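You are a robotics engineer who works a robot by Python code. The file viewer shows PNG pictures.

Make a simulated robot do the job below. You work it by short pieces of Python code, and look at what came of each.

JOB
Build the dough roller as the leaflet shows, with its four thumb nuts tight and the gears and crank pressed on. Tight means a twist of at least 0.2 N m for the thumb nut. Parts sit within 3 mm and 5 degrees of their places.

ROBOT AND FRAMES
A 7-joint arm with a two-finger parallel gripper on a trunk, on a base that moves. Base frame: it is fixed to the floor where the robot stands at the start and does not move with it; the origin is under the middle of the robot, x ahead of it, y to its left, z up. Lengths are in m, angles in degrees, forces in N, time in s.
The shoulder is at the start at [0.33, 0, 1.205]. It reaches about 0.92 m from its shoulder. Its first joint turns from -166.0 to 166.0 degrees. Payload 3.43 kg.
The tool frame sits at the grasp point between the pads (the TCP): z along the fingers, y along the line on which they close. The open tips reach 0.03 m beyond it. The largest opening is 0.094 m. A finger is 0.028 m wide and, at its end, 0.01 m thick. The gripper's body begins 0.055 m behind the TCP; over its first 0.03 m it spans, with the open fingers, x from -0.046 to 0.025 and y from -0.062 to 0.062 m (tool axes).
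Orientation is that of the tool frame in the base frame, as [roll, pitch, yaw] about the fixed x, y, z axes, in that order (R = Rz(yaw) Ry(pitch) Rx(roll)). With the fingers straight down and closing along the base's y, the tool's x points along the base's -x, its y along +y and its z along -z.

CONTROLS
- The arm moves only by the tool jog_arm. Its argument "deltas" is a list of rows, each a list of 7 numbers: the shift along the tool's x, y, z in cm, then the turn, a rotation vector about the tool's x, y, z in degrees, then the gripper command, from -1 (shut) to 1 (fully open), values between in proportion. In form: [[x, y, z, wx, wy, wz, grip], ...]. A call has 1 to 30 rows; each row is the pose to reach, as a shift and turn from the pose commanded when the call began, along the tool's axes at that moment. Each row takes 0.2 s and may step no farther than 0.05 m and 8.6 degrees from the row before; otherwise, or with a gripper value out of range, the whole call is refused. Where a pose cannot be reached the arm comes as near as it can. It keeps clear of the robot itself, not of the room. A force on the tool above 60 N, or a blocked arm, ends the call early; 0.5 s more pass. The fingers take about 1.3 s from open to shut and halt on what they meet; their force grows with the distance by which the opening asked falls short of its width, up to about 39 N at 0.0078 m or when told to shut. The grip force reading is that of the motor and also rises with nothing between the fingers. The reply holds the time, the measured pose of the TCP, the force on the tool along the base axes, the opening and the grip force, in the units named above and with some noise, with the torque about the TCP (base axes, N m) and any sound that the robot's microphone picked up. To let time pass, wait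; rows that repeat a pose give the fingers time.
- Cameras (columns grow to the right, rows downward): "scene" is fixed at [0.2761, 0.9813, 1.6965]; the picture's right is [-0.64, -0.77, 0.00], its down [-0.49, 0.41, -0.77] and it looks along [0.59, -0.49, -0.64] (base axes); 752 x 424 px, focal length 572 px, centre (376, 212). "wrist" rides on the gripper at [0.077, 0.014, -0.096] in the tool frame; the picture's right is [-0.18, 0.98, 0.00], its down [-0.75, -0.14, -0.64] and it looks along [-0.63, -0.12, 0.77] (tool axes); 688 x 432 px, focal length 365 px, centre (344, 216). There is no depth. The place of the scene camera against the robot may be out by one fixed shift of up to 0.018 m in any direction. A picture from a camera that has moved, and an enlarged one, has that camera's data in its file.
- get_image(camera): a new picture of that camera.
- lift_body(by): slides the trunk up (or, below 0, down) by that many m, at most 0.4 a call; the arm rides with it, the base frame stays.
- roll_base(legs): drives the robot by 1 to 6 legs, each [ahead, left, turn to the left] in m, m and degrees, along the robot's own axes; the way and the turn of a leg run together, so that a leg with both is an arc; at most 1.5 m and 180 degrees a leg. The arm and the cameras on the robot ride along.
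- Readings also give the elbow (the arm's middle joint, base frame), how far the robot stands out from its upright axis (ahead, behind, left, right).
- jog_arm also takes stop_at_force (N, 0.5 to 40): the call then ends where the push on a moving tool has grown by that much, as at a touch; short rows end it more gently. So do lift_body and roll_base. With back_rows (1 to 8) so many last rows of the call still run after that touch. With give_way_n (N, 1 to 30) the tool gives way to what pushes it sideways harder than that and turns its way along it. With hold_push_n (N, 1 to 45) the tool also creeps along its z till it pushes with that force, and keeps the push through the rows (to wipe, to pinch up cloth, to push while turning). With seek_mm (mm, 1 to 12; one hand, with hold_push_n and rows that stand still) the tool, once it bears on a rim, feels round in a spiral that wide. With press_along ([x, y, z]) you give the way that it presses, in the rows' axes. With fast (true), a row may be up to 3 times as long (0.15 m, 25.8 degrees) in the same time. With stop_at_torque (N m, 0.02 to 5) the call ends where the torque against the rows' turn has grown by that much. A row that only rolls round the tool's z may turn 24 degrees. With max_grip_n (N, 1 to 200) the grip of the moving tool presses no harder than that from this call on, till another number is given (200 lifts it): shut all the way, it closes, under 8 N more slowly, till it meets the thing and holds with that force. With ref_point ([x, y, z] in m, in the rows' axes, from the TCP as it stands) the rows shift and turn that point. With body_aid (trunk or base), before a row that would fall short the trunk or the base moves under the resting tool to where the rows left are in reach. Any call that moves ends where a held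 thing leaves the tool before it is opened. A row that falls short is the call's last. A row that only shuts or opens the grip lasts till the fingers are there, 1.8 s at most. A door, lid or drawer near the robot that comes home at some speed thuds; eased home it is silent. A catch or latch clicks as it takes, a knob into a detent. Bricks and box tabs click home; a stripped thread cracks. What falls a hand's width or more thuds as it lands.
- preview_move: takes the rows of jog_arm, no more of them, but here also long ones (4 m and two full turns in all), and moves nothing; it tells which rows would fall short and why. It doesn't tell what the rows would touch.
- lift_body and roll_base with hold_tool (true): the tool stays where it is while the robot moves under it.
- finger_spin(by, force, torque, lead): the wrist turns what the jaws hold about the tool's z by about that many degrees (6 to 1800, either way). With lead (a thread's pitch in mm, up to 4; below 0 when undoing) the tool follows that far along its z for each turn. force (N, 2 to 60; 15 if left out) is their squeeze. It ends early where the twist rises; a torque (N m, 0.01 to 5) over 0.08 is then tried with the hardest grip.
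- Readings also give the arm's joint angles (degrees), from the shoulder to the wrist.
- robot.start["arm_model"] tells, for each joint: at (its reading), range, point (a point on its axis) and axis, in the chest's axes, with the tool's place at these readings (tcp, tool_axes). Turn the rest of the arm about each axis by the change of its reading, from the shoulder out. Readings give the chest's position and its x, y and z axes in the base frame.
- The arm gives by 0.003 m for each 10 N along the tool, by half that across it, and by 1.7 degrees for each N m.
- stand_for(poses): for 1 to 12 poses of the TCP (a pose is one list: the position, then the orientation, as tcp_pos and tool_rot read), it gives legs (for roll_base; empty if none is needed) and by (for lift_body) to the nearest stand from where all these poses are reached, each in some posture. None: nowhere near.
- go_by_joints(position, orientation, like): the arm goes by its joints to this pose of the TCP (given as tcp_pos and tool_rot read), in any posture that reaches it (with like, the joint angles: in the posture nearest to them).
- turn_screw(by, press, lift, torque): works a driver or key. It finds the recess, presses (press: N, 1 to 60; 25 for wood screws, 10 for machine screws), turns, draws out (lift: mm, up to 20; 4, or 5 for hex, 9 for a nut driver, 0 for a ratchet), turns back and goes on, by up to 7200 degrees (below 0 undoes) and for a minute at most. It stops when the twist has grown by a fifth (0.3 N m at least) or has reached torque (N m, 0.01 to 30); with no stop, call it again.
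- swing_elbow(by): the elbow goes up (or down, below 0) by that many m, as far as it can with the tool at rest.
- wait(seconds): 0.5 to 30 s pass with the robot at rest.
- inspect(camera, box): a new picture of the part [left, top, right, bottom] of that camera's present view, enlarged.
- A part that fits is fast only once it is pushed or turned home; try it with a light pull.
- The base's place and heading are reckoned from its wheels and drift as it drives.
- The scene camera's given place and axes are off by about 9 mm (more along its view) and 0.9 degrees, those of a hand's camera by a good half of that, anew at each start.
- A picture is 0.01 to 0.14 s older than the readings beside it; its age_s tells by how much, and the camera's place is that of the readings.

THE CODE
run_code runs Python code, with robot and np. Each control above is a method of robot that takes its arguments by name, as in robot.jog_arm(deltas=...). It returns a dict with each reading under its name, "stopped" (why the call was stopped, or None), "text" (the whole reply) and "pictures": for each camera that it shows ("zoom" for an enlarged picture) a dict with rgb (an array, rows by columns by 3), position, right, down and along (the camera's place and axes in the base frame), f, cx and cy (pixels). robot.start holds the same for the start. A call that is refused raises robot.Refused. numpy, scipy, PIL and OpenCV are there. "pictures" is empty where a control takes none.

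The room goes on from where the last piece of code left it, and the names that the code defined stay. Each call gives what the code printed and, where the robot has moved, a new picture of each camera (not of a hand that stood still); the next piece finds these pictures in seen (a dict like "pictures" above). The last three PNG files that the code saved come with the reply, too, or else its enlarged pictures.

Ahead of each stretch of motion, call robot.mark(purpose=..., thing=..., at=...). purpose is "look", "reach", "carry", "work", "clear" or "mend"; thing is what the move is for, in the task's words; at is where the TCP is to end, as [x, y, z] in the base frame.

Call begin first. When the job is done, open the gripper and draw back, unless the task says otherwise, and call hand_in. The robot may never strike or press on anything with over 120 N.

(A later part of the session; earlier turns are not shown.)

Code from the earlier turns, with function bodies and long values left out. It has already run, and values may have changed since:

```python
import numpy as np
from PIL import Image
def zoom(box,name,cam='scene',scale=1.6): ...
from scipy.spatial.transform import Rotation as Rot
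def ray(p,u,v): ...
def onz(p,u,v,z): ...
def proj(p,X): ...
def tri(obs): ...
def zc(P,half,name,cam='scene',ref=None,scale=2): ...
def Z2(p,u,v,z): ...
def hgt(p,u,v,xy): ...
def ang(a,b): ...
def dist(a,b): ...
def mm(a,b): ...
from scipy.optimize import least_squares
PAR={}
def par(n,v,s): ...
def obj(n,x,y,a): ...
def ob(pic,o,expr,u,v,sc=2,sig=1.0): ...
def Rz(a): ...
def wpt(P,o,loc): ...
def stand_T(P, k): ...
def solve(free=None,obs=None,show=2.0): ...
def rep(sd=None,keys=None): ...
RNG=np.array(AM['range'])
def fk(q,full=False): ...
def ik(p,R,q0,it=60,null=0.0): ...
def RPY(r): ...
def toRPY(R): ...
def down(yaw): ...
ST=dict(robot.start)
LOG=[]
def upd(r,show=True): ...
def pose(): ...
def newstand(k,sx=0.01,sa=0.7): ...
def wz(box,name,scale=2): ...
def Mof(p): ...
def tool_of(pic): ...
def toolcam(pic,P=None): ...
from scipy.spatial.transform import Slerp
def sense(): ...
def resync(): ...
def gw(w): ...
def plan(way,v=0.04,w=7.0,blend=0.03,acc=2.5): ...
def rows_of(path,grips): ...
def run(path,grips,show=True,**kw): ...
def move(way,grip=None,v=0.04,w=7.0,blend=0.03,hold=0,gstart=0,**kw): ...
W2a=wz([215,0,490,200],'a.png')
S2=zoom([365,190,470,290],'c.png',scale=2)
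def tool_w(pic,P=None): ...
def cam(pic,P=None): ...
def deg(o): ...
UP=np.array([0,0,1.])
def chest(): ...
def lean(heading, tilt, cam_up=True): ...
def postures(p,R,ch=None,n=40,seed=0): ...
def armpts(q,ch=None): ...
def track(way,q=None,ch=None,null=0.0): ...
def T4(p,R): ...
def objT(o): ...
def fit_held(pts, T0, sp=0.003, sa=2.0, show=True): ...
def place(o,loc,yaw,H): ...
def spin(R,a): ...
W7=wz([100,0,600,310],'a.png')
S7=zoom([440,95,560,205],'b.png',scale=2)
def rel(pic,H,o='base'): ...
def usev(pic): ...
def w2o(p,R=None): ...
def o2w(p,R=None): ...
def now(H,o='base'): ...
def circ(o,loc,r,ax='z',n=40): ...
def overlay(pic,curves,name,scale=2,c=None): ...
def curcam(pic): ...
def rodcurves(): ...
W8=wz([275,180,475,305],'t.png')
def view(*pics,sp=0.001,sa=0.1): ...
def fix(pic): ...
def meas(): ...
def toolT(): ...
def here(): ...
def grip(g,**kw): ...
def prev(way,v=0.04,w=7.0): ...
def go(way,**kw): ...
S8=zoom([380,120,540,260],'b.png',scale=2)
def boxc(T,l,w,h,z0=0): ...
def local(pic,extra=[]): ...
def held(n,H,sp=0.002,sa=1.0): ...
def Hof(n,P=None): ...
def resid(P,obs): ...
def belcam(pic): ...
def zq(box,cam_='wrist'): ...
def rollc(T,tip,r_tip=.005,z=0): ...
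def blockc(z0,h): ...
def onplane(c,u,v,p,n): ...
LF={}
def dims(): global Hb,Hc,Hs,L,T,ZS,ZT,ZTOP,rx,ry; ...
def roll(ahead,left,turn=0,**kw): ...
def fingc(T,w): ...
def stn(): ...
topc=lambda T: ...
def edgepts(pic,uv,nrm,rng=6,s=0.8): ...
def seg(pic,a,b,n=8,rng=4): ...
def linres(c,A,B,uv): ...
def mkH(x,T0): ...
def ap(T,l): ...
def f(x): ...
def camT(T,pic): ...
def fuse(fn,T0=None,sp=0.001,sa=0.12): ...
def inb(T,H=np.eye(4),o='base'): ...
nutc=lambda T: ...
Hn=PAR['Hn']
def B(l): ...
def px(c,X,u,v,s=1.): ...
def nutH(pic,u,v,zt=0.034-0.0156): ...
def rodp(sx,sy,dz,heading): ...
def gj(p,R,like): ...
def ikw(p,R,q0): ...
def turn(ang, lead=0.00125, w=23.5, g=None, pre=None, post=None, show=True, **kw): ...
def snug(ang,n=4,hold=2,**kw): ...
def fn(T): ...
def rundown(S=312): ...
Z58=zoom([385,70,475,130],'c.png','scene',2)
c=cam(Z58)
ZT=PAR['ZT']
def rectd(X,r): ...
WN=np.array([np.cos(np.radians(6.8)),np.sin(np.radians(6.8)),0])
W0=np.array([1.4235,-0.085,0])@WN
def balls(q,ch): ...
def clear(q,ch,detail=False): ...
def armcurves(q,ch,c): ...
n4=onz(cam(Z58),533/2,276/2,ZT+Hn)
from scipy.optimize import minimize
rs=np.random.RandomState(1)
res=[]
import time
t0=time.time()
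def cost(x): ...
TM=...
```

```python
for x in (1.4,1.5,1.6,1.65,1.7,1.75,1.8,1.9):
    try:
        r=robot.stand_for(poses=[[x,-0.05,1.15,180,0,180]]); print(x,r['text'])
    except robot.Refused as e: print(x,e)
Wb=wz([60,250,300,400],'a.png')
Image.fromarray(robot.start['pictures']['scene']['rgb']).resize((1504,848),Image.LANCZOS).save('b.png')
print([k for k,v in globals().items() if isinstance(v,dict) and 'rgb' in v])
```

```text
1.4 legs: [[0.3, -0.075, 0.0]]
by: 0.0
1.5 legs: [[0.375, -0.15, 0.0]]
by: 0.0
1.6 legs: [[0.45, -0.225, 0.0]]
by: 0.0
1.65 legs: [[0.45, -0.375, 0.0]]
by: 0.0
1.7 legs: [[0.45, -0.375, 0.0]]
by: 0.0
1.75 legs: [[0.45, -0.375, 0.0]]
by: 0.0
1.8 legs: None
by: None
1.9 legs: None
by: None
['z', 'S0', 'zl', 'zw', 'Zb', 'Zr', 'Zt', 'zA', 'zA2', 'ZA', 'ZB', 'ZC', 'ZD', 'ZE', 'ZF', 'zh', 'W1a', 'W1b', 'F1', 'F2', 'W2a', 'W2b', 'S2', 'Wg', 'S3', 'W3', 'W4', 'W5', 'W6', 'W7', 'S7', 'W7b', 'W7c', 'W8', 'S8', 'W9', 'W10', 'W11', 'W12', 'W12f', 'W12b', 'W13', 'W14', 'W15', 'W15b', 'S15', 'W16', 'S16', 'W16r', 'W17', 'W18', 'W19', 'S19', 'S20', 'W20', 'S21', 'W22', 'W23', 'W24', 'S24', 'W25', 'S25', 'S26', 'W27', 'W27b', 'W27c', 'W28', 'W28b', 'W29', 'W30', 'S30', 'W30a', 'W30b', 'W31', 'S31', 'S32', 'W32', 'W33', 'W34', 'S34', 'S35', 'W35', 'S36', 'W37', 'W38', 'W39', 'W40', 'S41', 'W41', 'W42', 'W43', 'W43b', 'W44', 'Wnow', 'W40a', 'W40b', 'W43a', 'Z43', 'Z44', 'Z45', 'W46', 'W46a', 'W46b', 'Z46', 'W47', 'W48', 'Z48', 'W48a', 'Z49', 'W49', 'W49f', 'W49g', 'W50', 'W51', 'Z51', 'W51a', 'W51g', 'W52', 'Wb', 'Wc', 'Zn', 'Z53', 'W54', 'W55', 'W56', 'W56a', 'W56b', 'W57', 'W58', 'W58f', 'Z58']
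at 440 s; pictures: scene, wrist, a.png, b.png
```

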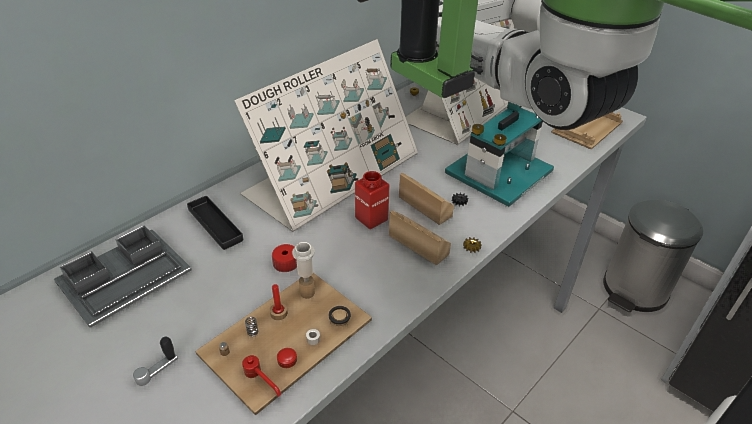

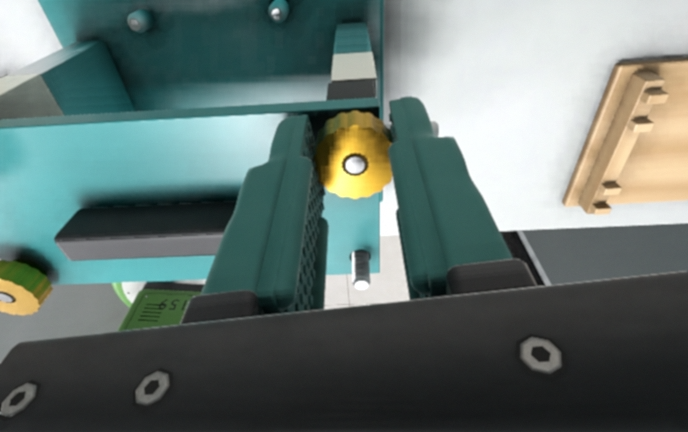

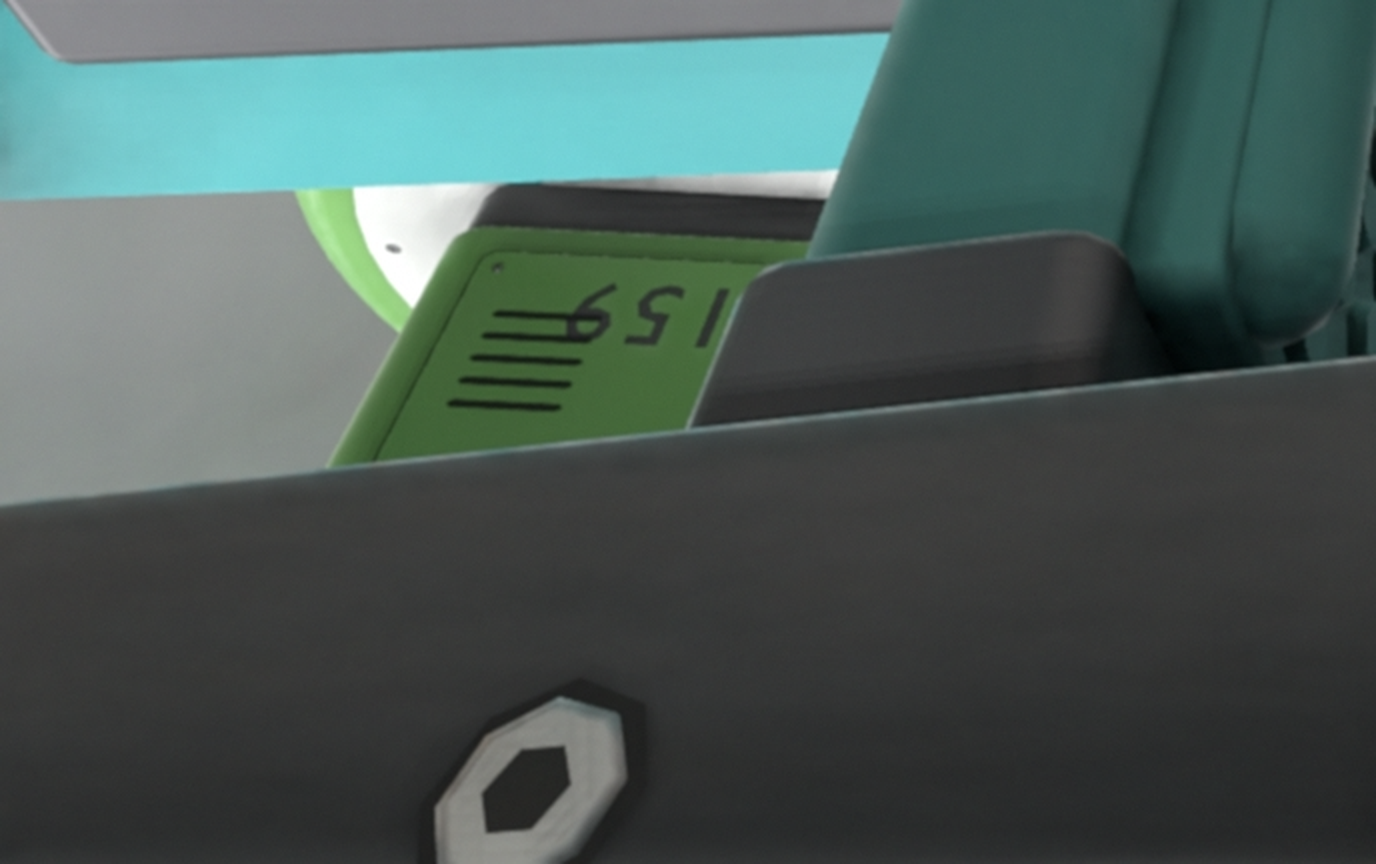

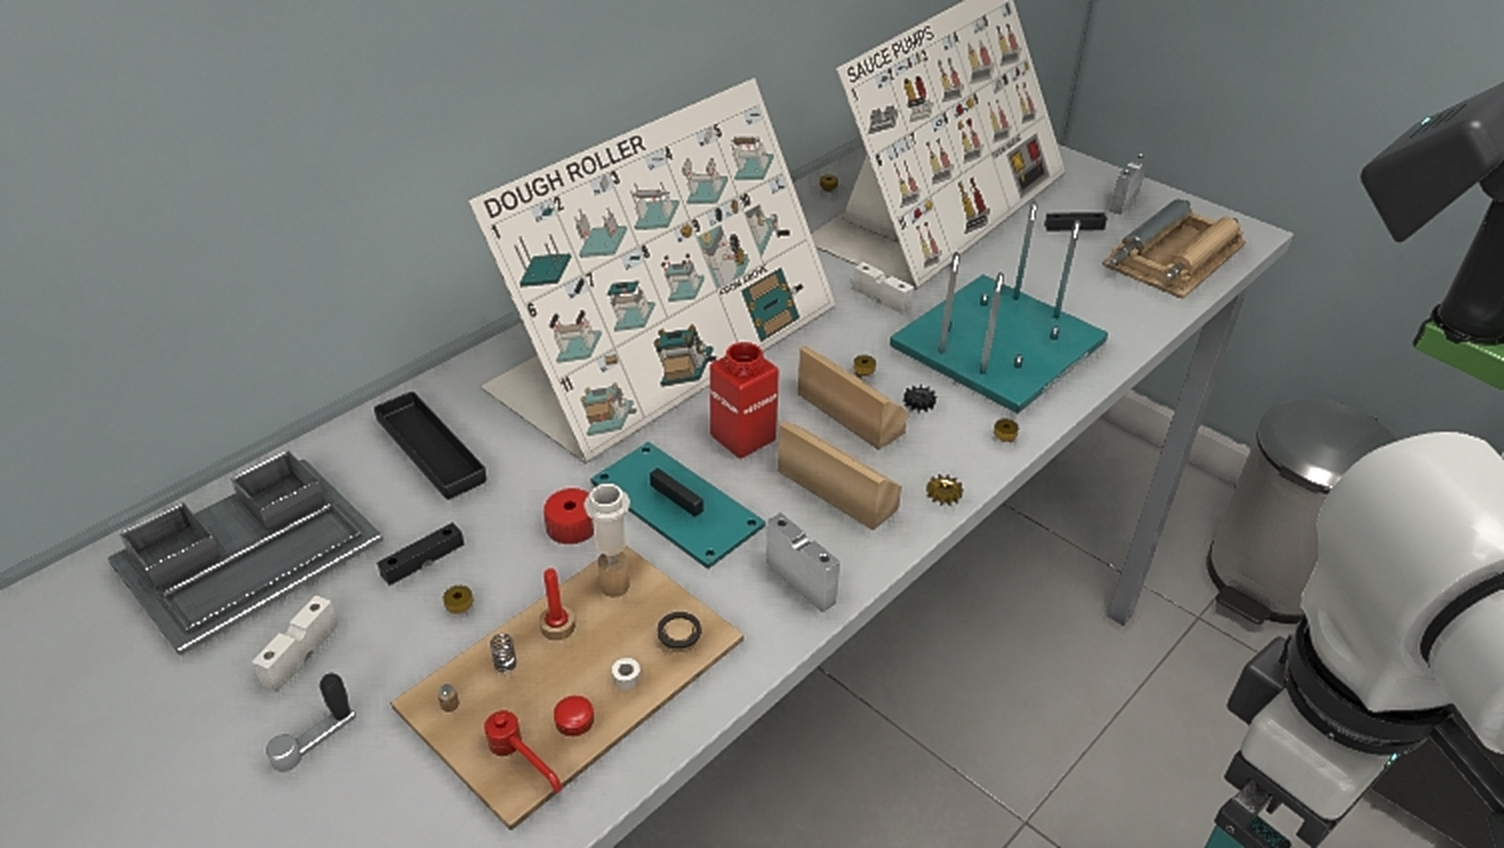

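```python
S0p=robot.start['pictures']['scene']; c0=cam(S0p); Snow=seen['scene']
d=chest()-np.array(robot.start['chest position'])
def mv(uv0,uv1):
    s=least_squares(lambda X:np.r_[proj(c0,X)-uv0,proj(cam(Snow),X+d)-uv1],[0.5,0.2,1.2]); print('rel. to chest',(s.x-np.array(robot.start['chest position'])).round(3),s.fun.round(1))
mv(np.array([708,172.5]),np.array([391.5,67])); mv(np.array([700,120]),np.array([353,19]))
# side wall plane from skirting foot, then the corner line
a=onz(c0,1105/2,418/2,0); b=onz(c0,1238/2,488/2,0); print(a,b)
for uv in((1093,2),(1068,140)):
    o=c0['position']; dd=onz(c0,uv[0]/2,uv[1]/2,0)-o; n=np.cross(b-a,UP); t=((a-o)@n)/(dd@n); X=o+t*dd; print(X,'behind table edge',X@WN-W0)
def cost(x):
    q=x[:7]*100; p,R=fk(q)[:2]; tip=n4+[0,0,0.0105]; ch=tip-(p+R[:,2]*0.0235)
    tilt=np.degrees(np.arccos(np.clip(-R[2,2],-1,1))); ytilt=abs(R[2,1])
    pen=max(0,ch[2]-1.40)*3+max(0,ch[0]-XM)*3+max(0,tilt-TM)*0.01+ytilt**2*5+np.maximum(0,20-np.minimum(q-RNG[:,0],RNG[:,1]-q)).sum()*0.005+max(0,q[1]-92)*.005+max(0,25-abs(q[5]))*.005
    b=balls(q,ch); X=np.array([x[1] for x in b]); r=np.array([x[2] for x in b])
    D=np.r_[rectd(X,LF['sauce'])-r,rectd(X,LF['dough'])-r,W0-X@WN-r]
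    return np.log(np.exp(-np.clip(D,-.1,1)/0.002).sum())*0.002+pen
res=[]
for XM in(0.88,0.96):
  TM=25; out=[]
  for k in range(14):
    ch=np.array([XM-0.01,rs.uniform(-0.3,0.3),1.38]); h=rs.choice([187,165,210])
    q,e=ik(n4+[0,0,0.034]-ch,lean(187,8,False) if k%2 else down(h),np.array([rs.uniform(-50,50),85,rs.choice([-150,-120,120,150]),70,rs.uniform(-150,150),rs.choice([-40,40]),0.]),it=80)
    if e>0.02: continue
    s=minimize(cost,q/100,method='Nelder-Mead',options=dict(maxfev=1500,adaptive=True)); q=s.x*100; p,R=fk(q)[:2]; ch=n4+[0,0,0.0105]-(p+R[:,2]*0.0235); out.append((s.fun,q,ch,R))
  for f_,q,ch,R in sorted(out,key=lambda x:x[0])[:6]: print(XM,round(-f_,3),q.round(),'ch',ch.round(2),'z',R[:,2].round(2),'x',R[:,0].round(2),{k:(v[0],float(v[1])) for k,v in clear(q,ch,True).items()}); res.append((q,ch))
```

```text
rel. to chest [0.128 0.227 0.036] [ 0.3 -1.  -0.3  0.9]
rel. to chest [0.154 0.262 0.106] [-2.9  8.5  2.6 -7.5]
[ 1.3011 -0.9593 -0.    ] [ 0.9713 -0.9934 -0.    ]
[ 1.5477 -0.9339  0.9034] behind table edge 0.022823157873975264
[ 1.5396 -0.9347  0.6168] behind table edge 0.014667102950346012
0.88 0.003 [-53.  80. 127.  73. -77. -45. -61.] ch [ 0.87 -0.26  1.4 ] z [ 0.18  0.1  -0.98] x [-0.86 -0.47 -0.21] {'sauce': ('fore', 0.006), 'dough': ('fore', 0.117), 'wall': ('fore', 0.006)}
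0.88 0.003 [-39.  80. 127.  68. -87. -42. -32.] ch [ 0.82 -0.14  1.38] z [ 0.21 -0.01 -0.98] x [-0.98  0.05 -0.21] {'sauce': ('wrist', 0.006), 'dough': ('fore', 0.083), 'wall': ('fore', 0.006)}
0.88 0.001 [  1.  92. 113.  77. -79. -50. -45.] ch [0.88 0.31 1.22] z [ 0.31 -0.27 -0.91] x [-0.69  0.59 -0.41] {'sauce': ('wrist', 0.002), 'dough': ('elbow', 0.006), 'wall': ('fore', 0.004)}
0.88 -0.004 [  56.   77. -127.   56.  100.  -51.   24.] ch [0.88 0.3  1.4 ] z [ 0.03 -0.01 -1.  ] x [-0.91  0.41 -0.03] {'sauce': ('fore', -0.002), 'dough': ('fore', 0.112), 'wall': ('box', -0.0)}
0.88 -0.011 [ 11.  90. 127.  73.  75.  54.  78.] ch [0.88 0.27 1.31] z [-0.04 -0.02 -1.  ] x [-0.92 -0.39  0.05] {'sauce': ('fore', -0.008), 'dough': ('elbow', 0.06), 'wall': ('wrist', -0.008)}
0.88 -0.013 [-30.  79. 127.  79.  89.  52.  87.] ch [ 0.83 -0.08  1.4 ] z [-0.05 -0.05 -1.  ] x [-0.74 -0.67  0.07] {'sauce': ('fore', -0.011), 'dough': ('elbow', 0.11), 'wall': ('wrist', -0.011)}
0.96 0.006 [-20.  31.  33.  78. -31. -83.  35.] ch [0.8  0.06 1.32] z [ 0.27 -0.32 -0.91] x [-0.58  0.69 -0.42] {'sauce': ('fore', 0.008), 'dough': ('fore', 0.009), 'wall': ('rail', 0.009)}
0.96 0.006 [ -32.   92.  127.   75. -107.  -34.    9.] ch [ 0.78 -0.01  1.27] z [ 0.25 -0.25 -0.93] x [-0.67  0.65 -0.36] {'sauce': ('wrist', 0.01), 'dough': ('fore', 0.012), 'wall': ('fore', 0.01)}
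0.96 0.003 [-60.  92. 127.  93. -83. -41. -26.] ch [ 0.91 -0.22  1.31] z [ 0.21 -0.04 -0.98] x [-0.96  0.18 -0.22] {'sauce': ('wrist', 0.006), 'dough': ('fore', 0.073), 'wall': ('fore', 0.006)}
0.96 0.0 [-69.  76. 123.  92. -56. -55. -82.] ch [ 0.96 -0.28  1.4 ] z [ 0.19  0.16 -0.97] x [-0.74 -0.63 -0.25] {'sauce': ('fore', 0.003), 'dough': ('elbow', 0.107), 'wall': ('fore', 0.003)}
0.96 -0.008 [ 10.  88. 127.  88.  90.  52.  72.] ch [0.96 0.28 1.34] z [-0.03 -0.01 -1.  ] x [-0.99 -0.17  0.03] {'sauce': ('fore', -0.005), 'dough': ('elbow', 0.073), 'wall': ('box', -0.005)}
0.96 -0.037 [ 86.  66. -96.  87.  50. -64.  43.] ch [0.9  0.38 1.26] z [ 0.35 -0.24 -0.91] x [-0.74  0.52 -0.42] {'sauce': ('fore', -0.036), 'dough': ('fore', 0.057), 'wall': ('fing', 0.019)}
at 440 s; pictures: none, as the robot has not moved
```

```python
ims=[globals()[k]['rgb'] for k in ['S2','S3','S7','S8','S15','S16','S19','S20','S21','S24','S25','S26','S30','S31','S32','S34','S35','S36','S41']]
th=[np.array(Image.fromarray(i).resize((376,212))) for i in ims]+[np.zeros((212,376,3),np.uint8)]
Image.fromarray(np.vstack([np.hstack(th[i*4:i*4+4]) for i in range(5)])).save('a.png')
q0=np.array(robot.start['arm_model']['at']); overlay(S0p,armcurves(q0,np.array(robot.start['chest position']),c0),'b.png')
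overlay(Snow,armcurves(np.array(ST['joint angles']),chest(),cam(Snow)),'c.png')
```

```text
at 440 s; pictures: a.png, b.png, c.png
```

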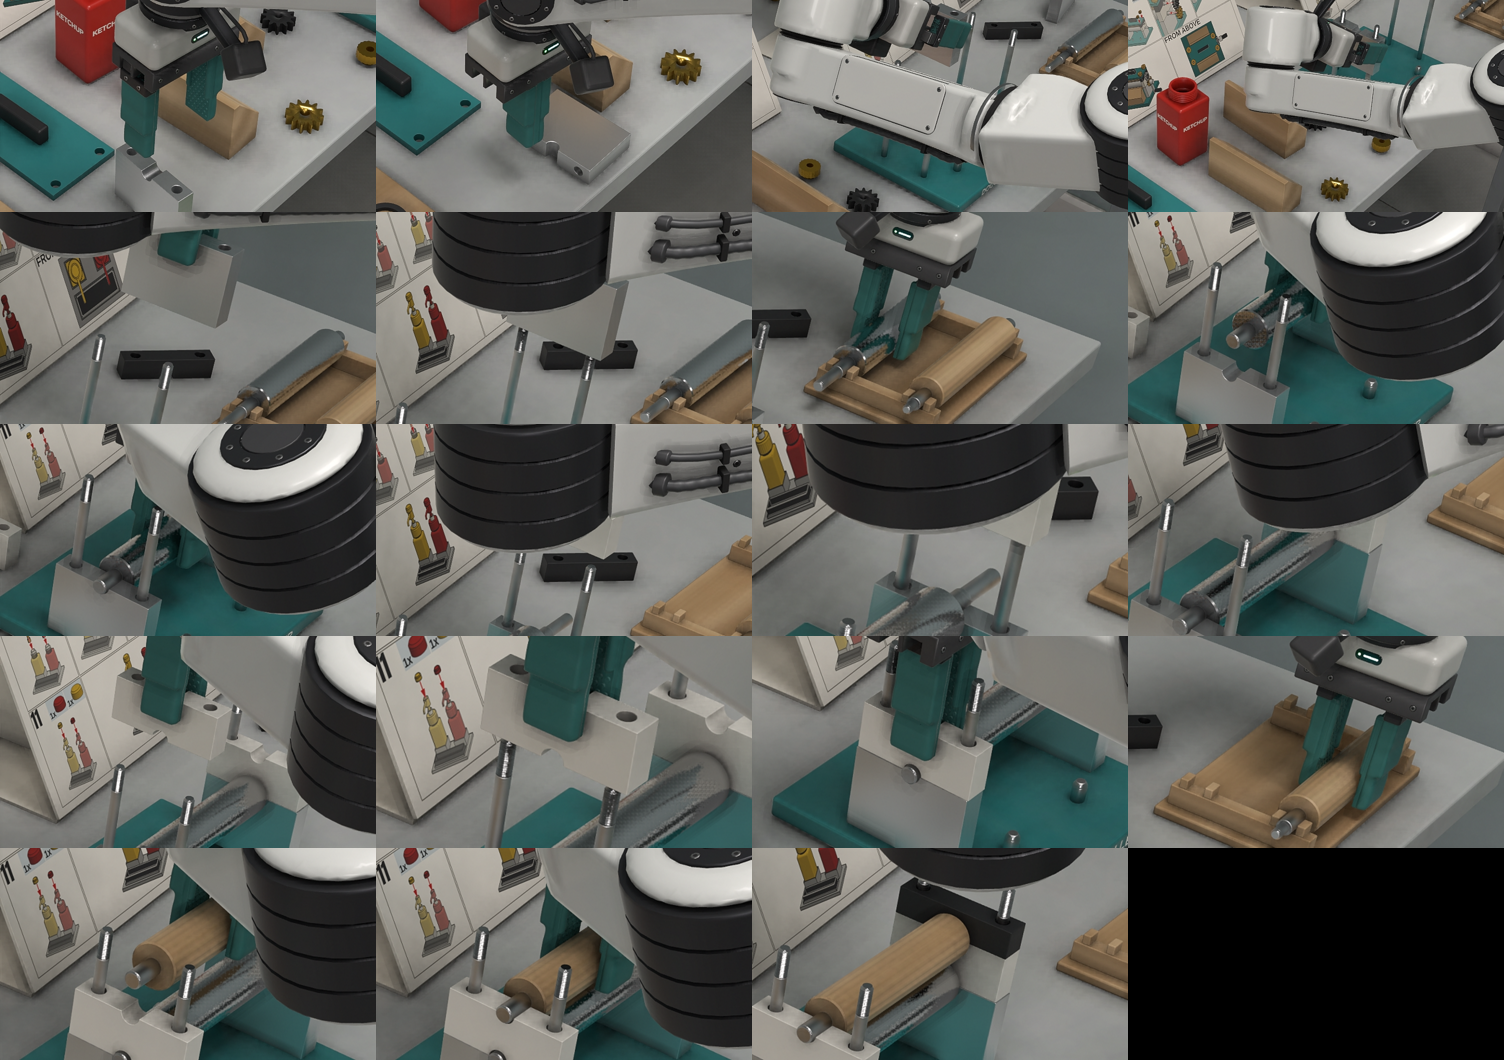

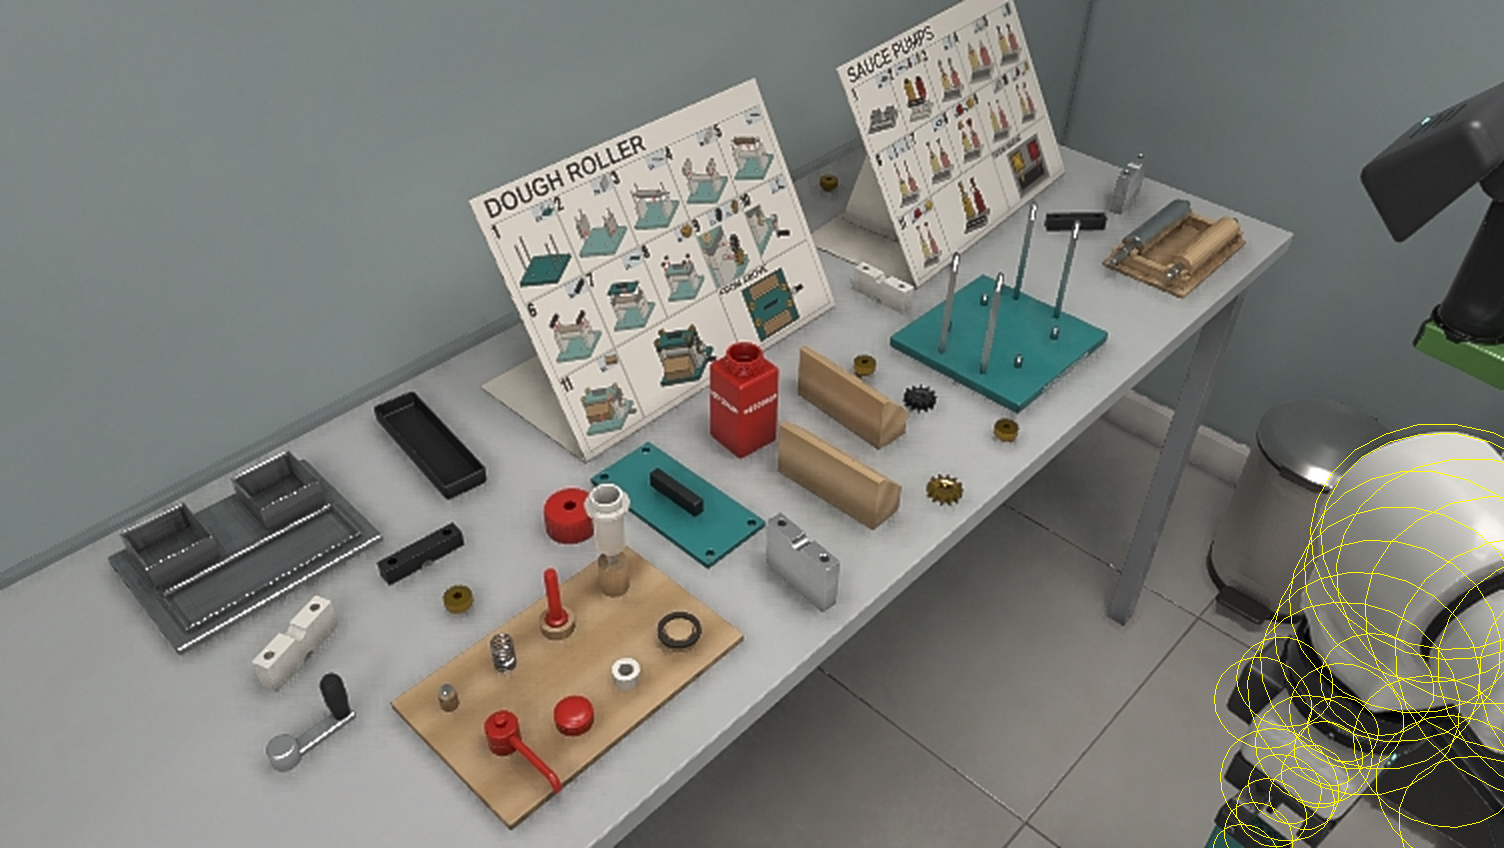

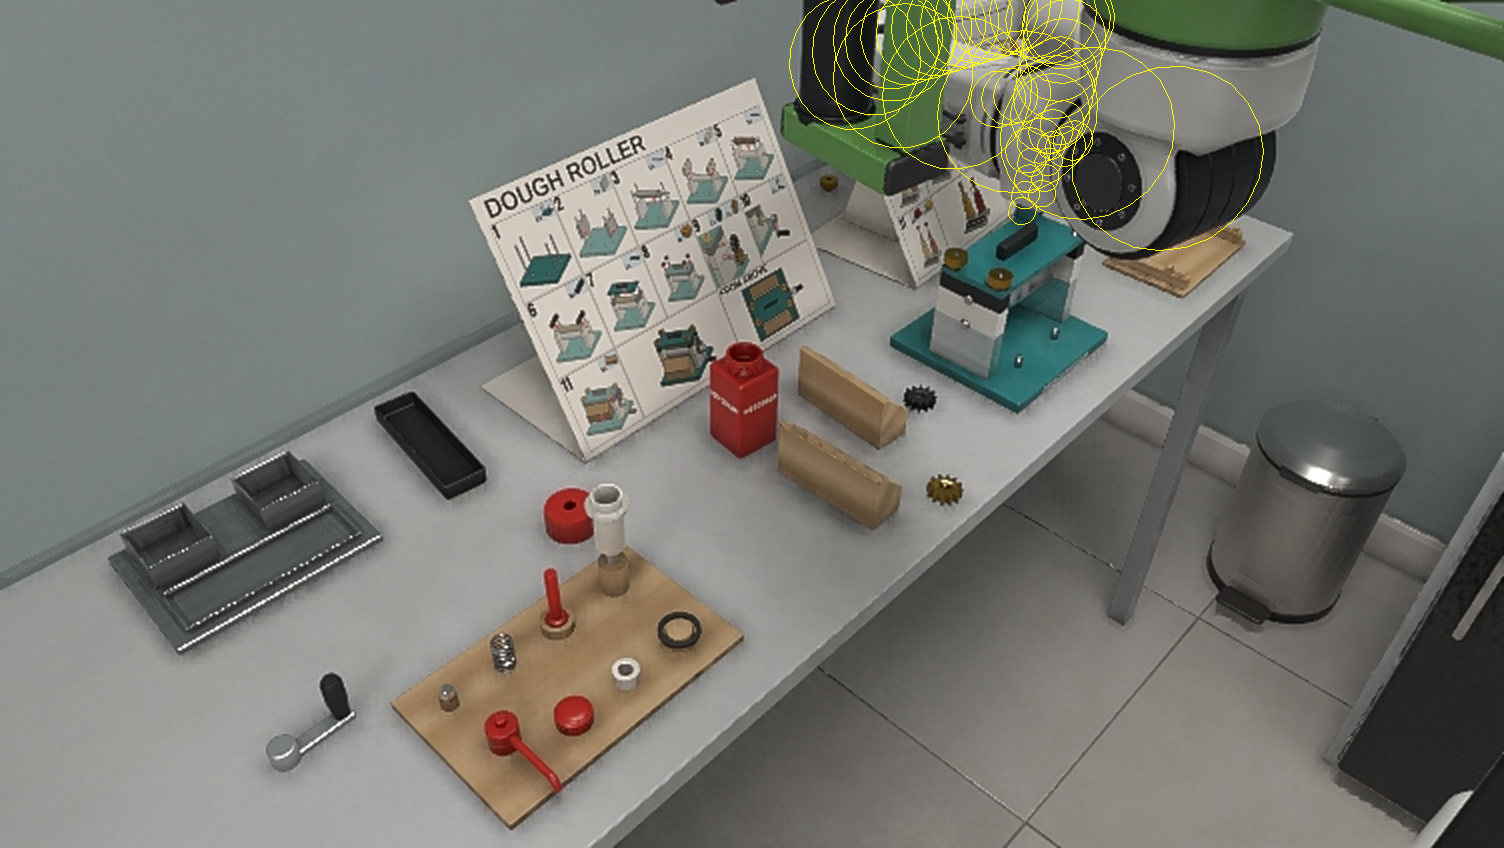

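```python
def near(pic):
    p,R=tool_of(pic); return min([l for l in LOG if 'tcp_pos' in l],key=lambda l:np.linalg.norm(np.array(l['tcp_pos'])-p))
def skel(l):
    q=np.array(l['joint angles']); ch=np.array(l['chest position']); p,R,P,A=fk(q,True); P=P+ch; f6=P[4]+A[4]*((P[5]-P[4])@A[4])
    out=[(np.array([P[3],P[4],f6,P[5],p+ch]),'red')]
    t=np.linspace(0,2*np.pi,40)[:,None]; n6=(f6-P[5])/np.linalg.norm(f6-P[5]); u=A[4]; v=np.cross(n6,u)
    for d,r in((0.085,0.04),(0.04,0.04),(-0.04,0.044)): out.append((P[5]+n6*d+r*(np.cos(t)*u+np.sin(t)*v),'yellow'))
    for s in(0.0,0.06,0.12,0.18):
        c_=f6-u*s; out.append((np.array([c_+n6*a+v*b for a,b in((.02,.035),(.02,-.035),(-.02,-.035),(-.02,.035),(.02,.035))]),'cyan'))
    return out
for S,W,n in((S7,W7,'a.png'),(S8,W8,'b.png')):
    l=near(W); print(l['time'],l['joint angles']); overlay(S,skel(l),n)
l=near(W2a); print(l['time']); overlay(S2,armcurves(np.array(l['joint angles']),np.array(l['chest position']),cam(S2))[-25:],'c.png')
```

```text
23.7 [-100.2, 72.6, 101.2, 92.2, -134.8, -82.3, -81.9]
25.4 [-99.4, 70.4, 102.6, 89.6, -133.5, -82.6, -80.3]
7.9
at 440 s; pictures: a.png, b.png, c.png
```

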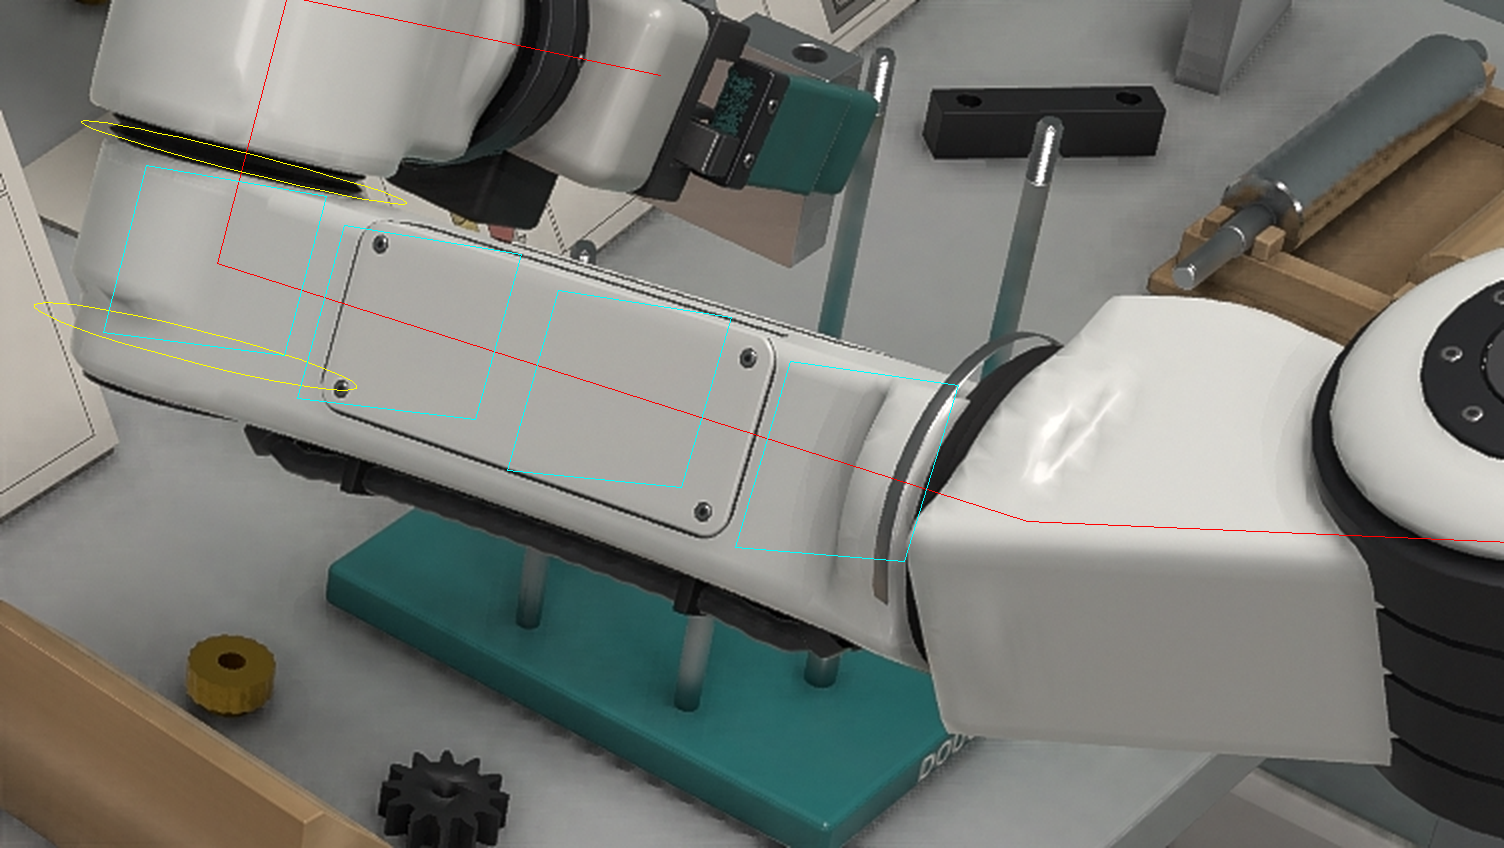

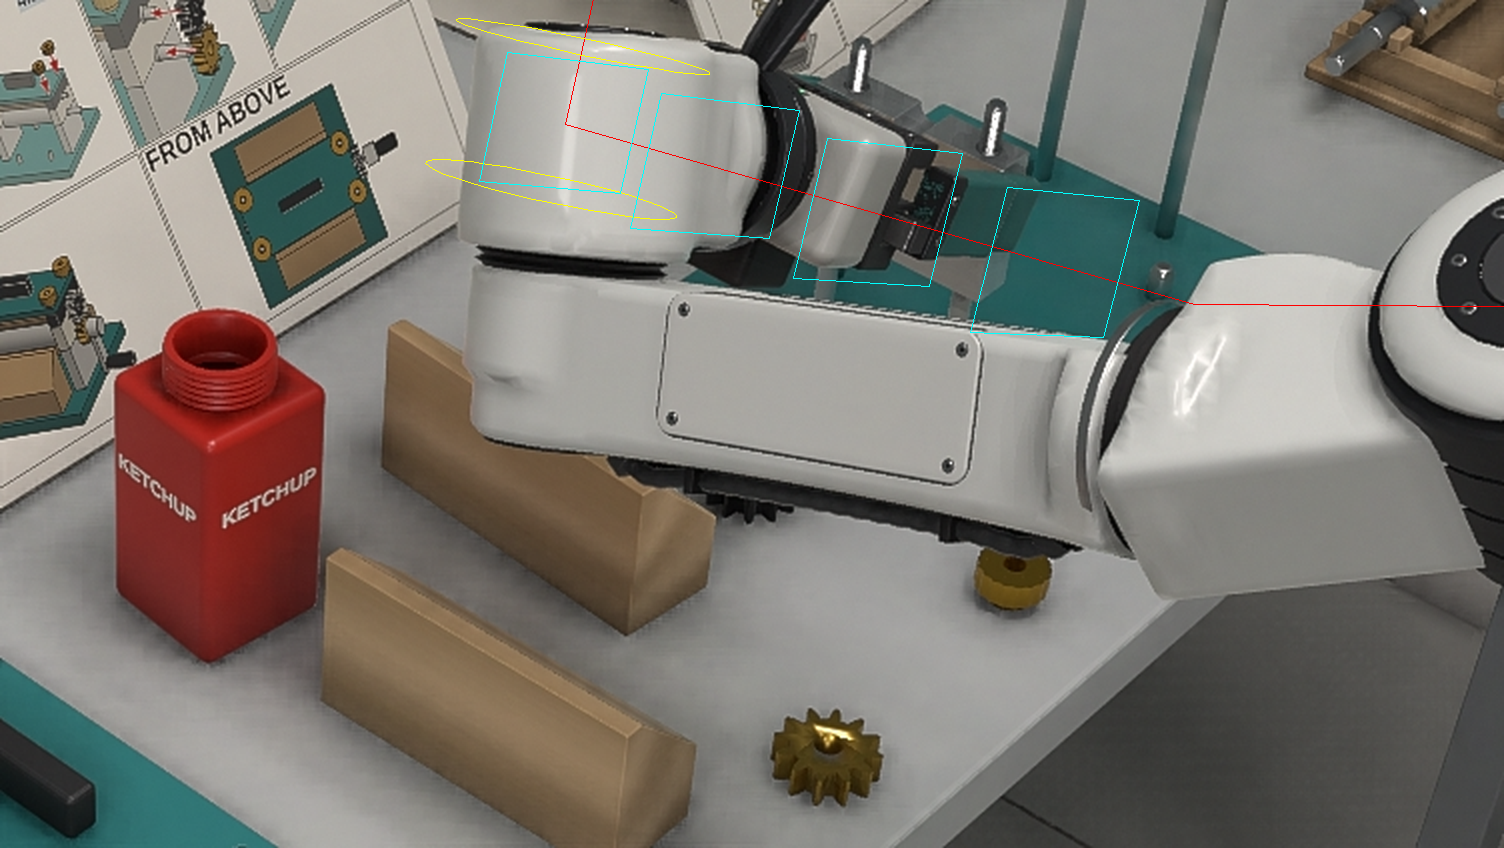

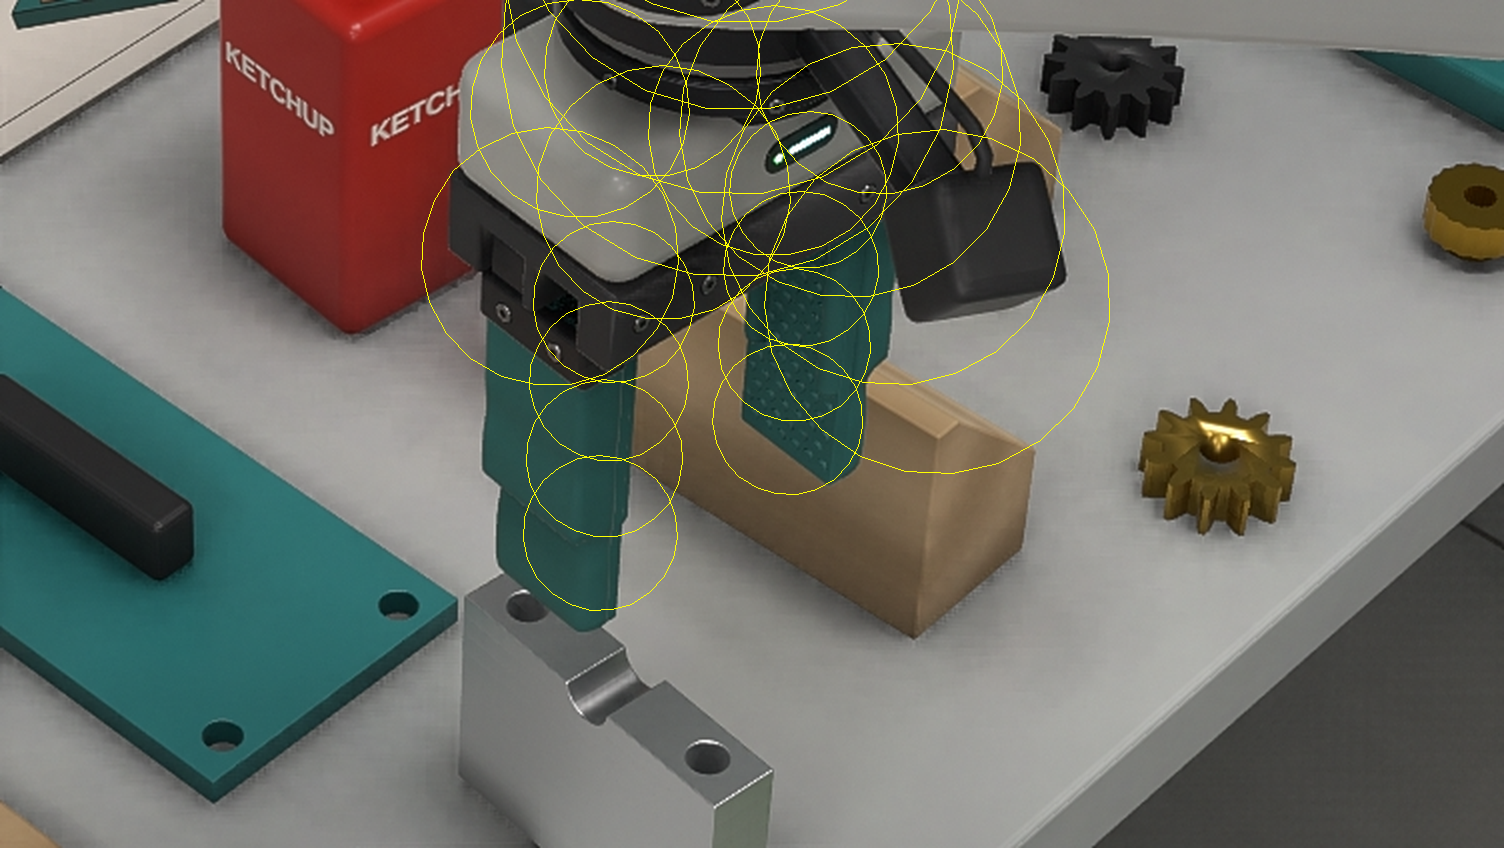

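```python
W0=np.array([1.4235,-0.085,0])@WN+0.015
def balls(q,ch):
    p,R,P,A=fk(q,True); P=P+ch; p=p+ch; f6=P[4]+A[4]*((P[5]-P[4])@A[4]); out=[]; n6=(f6-P[5])/np.linalg.norm(f6-P[5])
    def cap(n,a,b,r,k=6): out.extend((n,a+(b-a)*t,r) for t in np.linspace(0,1,k))
    cap('upper',P[1],P[3],0.06); cap('elbow',P[3],P[4],0.06,3); cap('fore',P[4]+n6*.005,f6+n6*.005,0.039,14); cap('wrist',P[5]+n6*.02,P[5]-n6*.005,0.044,3); cap('j7',P[5],p-R[:,2]*0.115,0.043)
    L=lambda *l:p+R@np.array(l)
    cap('rail',L(0,-.042,-.075),L(0,.042,-.075),0.028,4); cap('box',L(-.03,-.01,-.072),L(-.03,.01,-.072),0.022,2)
    cap('cam',L(0.04,.007,-.12),L(0.068,.012,-.097),0.027,3)
    for s in(1,-1): cap('fing',L(0,s*.027,-.05),L(0,s*.027,.014),0.016,4)
    return out
def show(q,ch):
    p,R=fk(q)[:2]; print(np.round(q),'ch',np.round(ch,2),'z',R[:,2].round(2),'x',R[:,0].round(2),{k:(v[0],float(v[1])) for k,v in clear(q,ch,True).items()})
res=[]
for XM,TM in((0.86,3),(0.86,12),(0.86,25),(0.95,12)):
  out=[]
  for k in range(14):
    ch=np.array([XM-0.03,rs.uniform(-0.3,0.3),1.38]); h=rs.choice([187,165,210])
    q,e=ik(n4+[0,0,0.034]-ch,lean(187,8,False) if k%2 else down(h),np.array([rs.uniform(-50,50),85,rs.choice([-150,-120,120,150]),70,rs.uniform(-150,150),rs.choice([-40,40]),0.]),it=80)
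    if e>0.02: continue
    s=minimize(cost,q/100,method='Nelder-Mead',options=dict(maxfev=1500,adaptive=True)); q=s.x*100; p,R=fk(q)[:2]; ch=n4+[0,0,0.0105]-(p+R[:,2]*0.0235); out.append((s.fun,q,ch,R))
  print(XM,TM)
  for f_,q,ch,R in sorted(out,key=lambda x:x[0])[:4]: show(q,ch); res.append((q,ch))
```

```text
0.86 3
[ -40.   77.  127.   51. -101.  -51.  -40.] ch [ 0.81 -0.22  1.4 ] z [ 0.05  0.02 -1.  ] x [-0.88 -0.47 -0.05] {'sauce': ('fore', 0.016), 'dough': ('fore', 0.112), 'wall': ('fore', 0.015)}
[  29.   77. -127.   55.  -81.   50. -137.] ch [ 0.81 -0.08  1.4 ] z [ 0.05 -0.01 -1.  ] x [-0.96  0.26 -0.05] {'sauce': ('fore', 0.013), 'dough': ('cam', 0.179), 'wall': ('fore', 0.012)}
[  47.   74. -127.   34.  114.  -53.  -12.] ch [0.86 0.32 1.4 ] z [ 0.05  0.   -1.  ] x [-1.    0.06 -0.05] {'sauce': ('fore', 0.013), 'dough': ('fore', 0.1), 'wall': ('fore', 0.012)}
[  13.   75. -127.   41.  -74.   53. -119.] ch [ 0.78 -0.18  1.4 ] z [ 0.05 -0.03 -1.  ] x [-0.85  0.53 -0.05] {'sauce': ('fore', 0.011), 'dough': ('cam', 0.167), 'wall': ('fore', 0.01)}
0.86 12
[-43.  78. 127.  65. -92. -44. -18.] ch [ 0.83 -0.17  1.4 ] z [ 0.14 -0.02 -0.99] x [-0.98  0.15 -0.14] {'sauce': ('fore', 0.021), 'dough': ('fore', 0.089), 'wall': ('fore', 0.019)}
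[ -25.   77.  127.   56. -103.  -41.    8.] ch [ 0.79 -0.02  1.39] z [ 0.16 -0.13 -0.98] x [-0.78  0.6  -0.21] {'sauce': ('wrist', 0.02), 'dough': ('fore', 0.055), 'wall': ('fore', 0.018)}
[  39.   80. -127.   72. -104.   49.  -98.] ch [ 0.85 -0.02  1.4 ] z [ 0.17 -0.12 -0.98] x [-0.79  0.58 -0.21] {'sauce': ('fore', 0.019), 'dough': ('cam', 0.153), 'wall': ('fore', 0.018)}
[  16.   78. -127.   56.  -88.   47. -125.] ch [ 0.8 -0.2  1.4] z [ 0.15 -0.03 -0.99] x [-0.98  0.16 -0.16] {'sauce': ('fore', 0.017), 'dough': ('wrist', 0.178), 'wall': ('fore', 0.017)}
0.86 25
[-42.  78. 127.  63. -91. -45. -32.] ch [ 0.83 -0.18  1.4 ] z [ 0.13  0.01 -0.99] x [-0.99 -0.1  -0.13] {'sauce': ('fore', 0.021), 'dough': ('fore', 0.099), 'wall': ('fore', 0.019)}
[-18.  76. 127.  43. -99. -50. -63.] ch [ 0.76 -0.06  1.4 ] z [ 0.13  0.09 -0.99] x [-0.82 -0.56 -0.16] {'sauce': ('wrist', 0.019), 'dough': ('fore', 0.114), 'wall': ('fore', 0.017)}
[  13.   73.  127.   22. -107.  -58.  -76.] ch [0.78 0.18 1.38] z [ 0.15  0.11 -0.98] x [-0.78 -0.59 -0.18] {'sauce': ('wrist', 0.014), 'dough': ('elbow', 0.088), 'wall': ('fore', 0.014)}
[  50.   75. -126.   42.  107.  -54.   16.] ch [0.86 0.3  1.4 ] z [ 0.02 -0.01 -1.  ] x [-0.91  0.41 -0.02] {'sauce': ('fore', 0.012), 'dough': ('fore', 0.107), 'wall': ('fore', 0.013)}
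0.95 12
[-62.  79. 127.  77. -79. -47. -50.] ch [ 0.92 -0.29  1.4 ] z [ 0.12  0.06 -0.99] x [-0.9  -0.41 -0.14] {'sauce': ('fore', 0.021), 'dough': ('fore', 0.113), 'wall': ('fore', 0.019)}
[-44.  78. 127.  65. -90. -45. -31.] ch [ 0.84 -0.19  1.4 ] z [ 0.13  0.01 -0.99] x [-0.99 -0.08 -0.13] {'sauce': ('fore', 0.021), 'dough': ('fore', 0.099), 'wall': ('fore', 0.019)}
[-51.  79. 127.  72. -87. -44. -17.] ch [ 0.87 -0.21  1.4 ] z [ 0.14 -0.02 -0.99] x [-0.98  0.16 -0.14] {'sauce': ('fore', 0.02), 'dough': ('fore', 0.089), 'wall': ('fore', 0.019)}
[  28.   79. -127.   63.  -98.   50.  -98.] ch [ 0.82 -0.08  1.4 ] z [ 0.17 -0.12 -0.98] x [-0.79  0.58 -0.21] {'sauce': ('fore', 0.019), 'dough': ('cam', 0.153), 'wall': ('fore', 0.018)}
at 440 s; pictures: none, as the robot has not moved
```

```python
a,b=LF['sauce'][:2]; u=(b-a)/np.linalg.norm(b-a); c=cam(Z58); F0=onz(c,623/2,558/2,ZT+0.002)
def onpl(c,uv,p0,n):
    o=c['position']; dd=onz(c,uv[0],uv[1],0)-o; return o+dd*((p0-o)@n)/(dd@n)
print(F0,onpl(c,(727/2,290/2),F0,u),onpl(c,(1025/2,722/2),F0,u))
print(onpl(c0,(863/2,165/2),F0,u))
# how well does least-norm tracking predict the jogs?
def chk(t0,t1):
    l0=min(LOG,key=lambda l:abs(l.get('time',0)-t0)); l1=min(LOG,key=lambda l:abs(l.get('time',0)-t1))
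    q=np.array(l0['joint angles']); p0,R0=fk(q)[:2]; q1=np.array(l1['joint angles']); p1,R1=fk(q1)[:2]
    for t in np.linspace(0,1,20): q,e=ik(p0+(p1-p0)*t,Slerp([0,1],Rot.from_matrix([R0,R1]))(t).as_matrix(),q,it=8)
    print(t0,t1,'pred',q.round(),'got',q1.round(),'dz chest',round(l1['chest position'][2]-l0['chest position'][2],3))
for t in((338.1,340),(340,342.2),(195.5,197.3),(393.5,395.1),(219.8,222.5),(343.8,347.5),(387.2,393.5),(396.6,402.3)): chk(*t)
```

```text
[ 1.2918 -0.0368  0.8636] [ 1.2721 -0.0404  0.9316] [ 1.1942 -0.0546  0.8649]
[ 1.2635 -0.042   0.9593]
338.1 340 pred [-26.  68. 112. 125. -60. -86. -72.] got [-26.  68. 112. 125. -60. -86. -72.] dz chest 0.002
340 342.2 pred [-26.  66. 116. 122. -55. -83. -71.] got [-27.  65. 116. 122. -55. -83. -71.] dz chest 0.0
195.5 197.3 pred [-84.  69. 107. 106. -65. -81. -34.] got [-84.  69. 106. 106. -65. -81. -34.] dz chest 0.002
393.5 395.1 pred [-88.  66.  95.  66. -69. -76.  58.] got [-88.  66.  96.  66. -70. -76.  58.] dz chest -0.002
219.8 222.5 pred [-21.  77.  90. 108. -78. -94.  -4.] got [-21.  79.  92. 108. -79. -92.  -4.] dz chest 0.003
343.8 347.5 pred [ -19.   60.   78.  117.  -66. -113. -151.] got [ -19.   73.   89.  116.  -75.  -98. -156.] dz chest -0.0
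387.2 393.5 pred [ -77.   94.  137.   70. -115.  -48.   58.] got [-89.  69.  93.  70. -71. -80.  57.] dz chest 0.002
396.6 402.3 pred [   9.   56.   57.   83.  -49. -113. -122.] got [   4.   73.   82.   80.  -72.  -95. -131.] dz chest -0.003
at 440 s; pictures: none, as the robot has not moved
```

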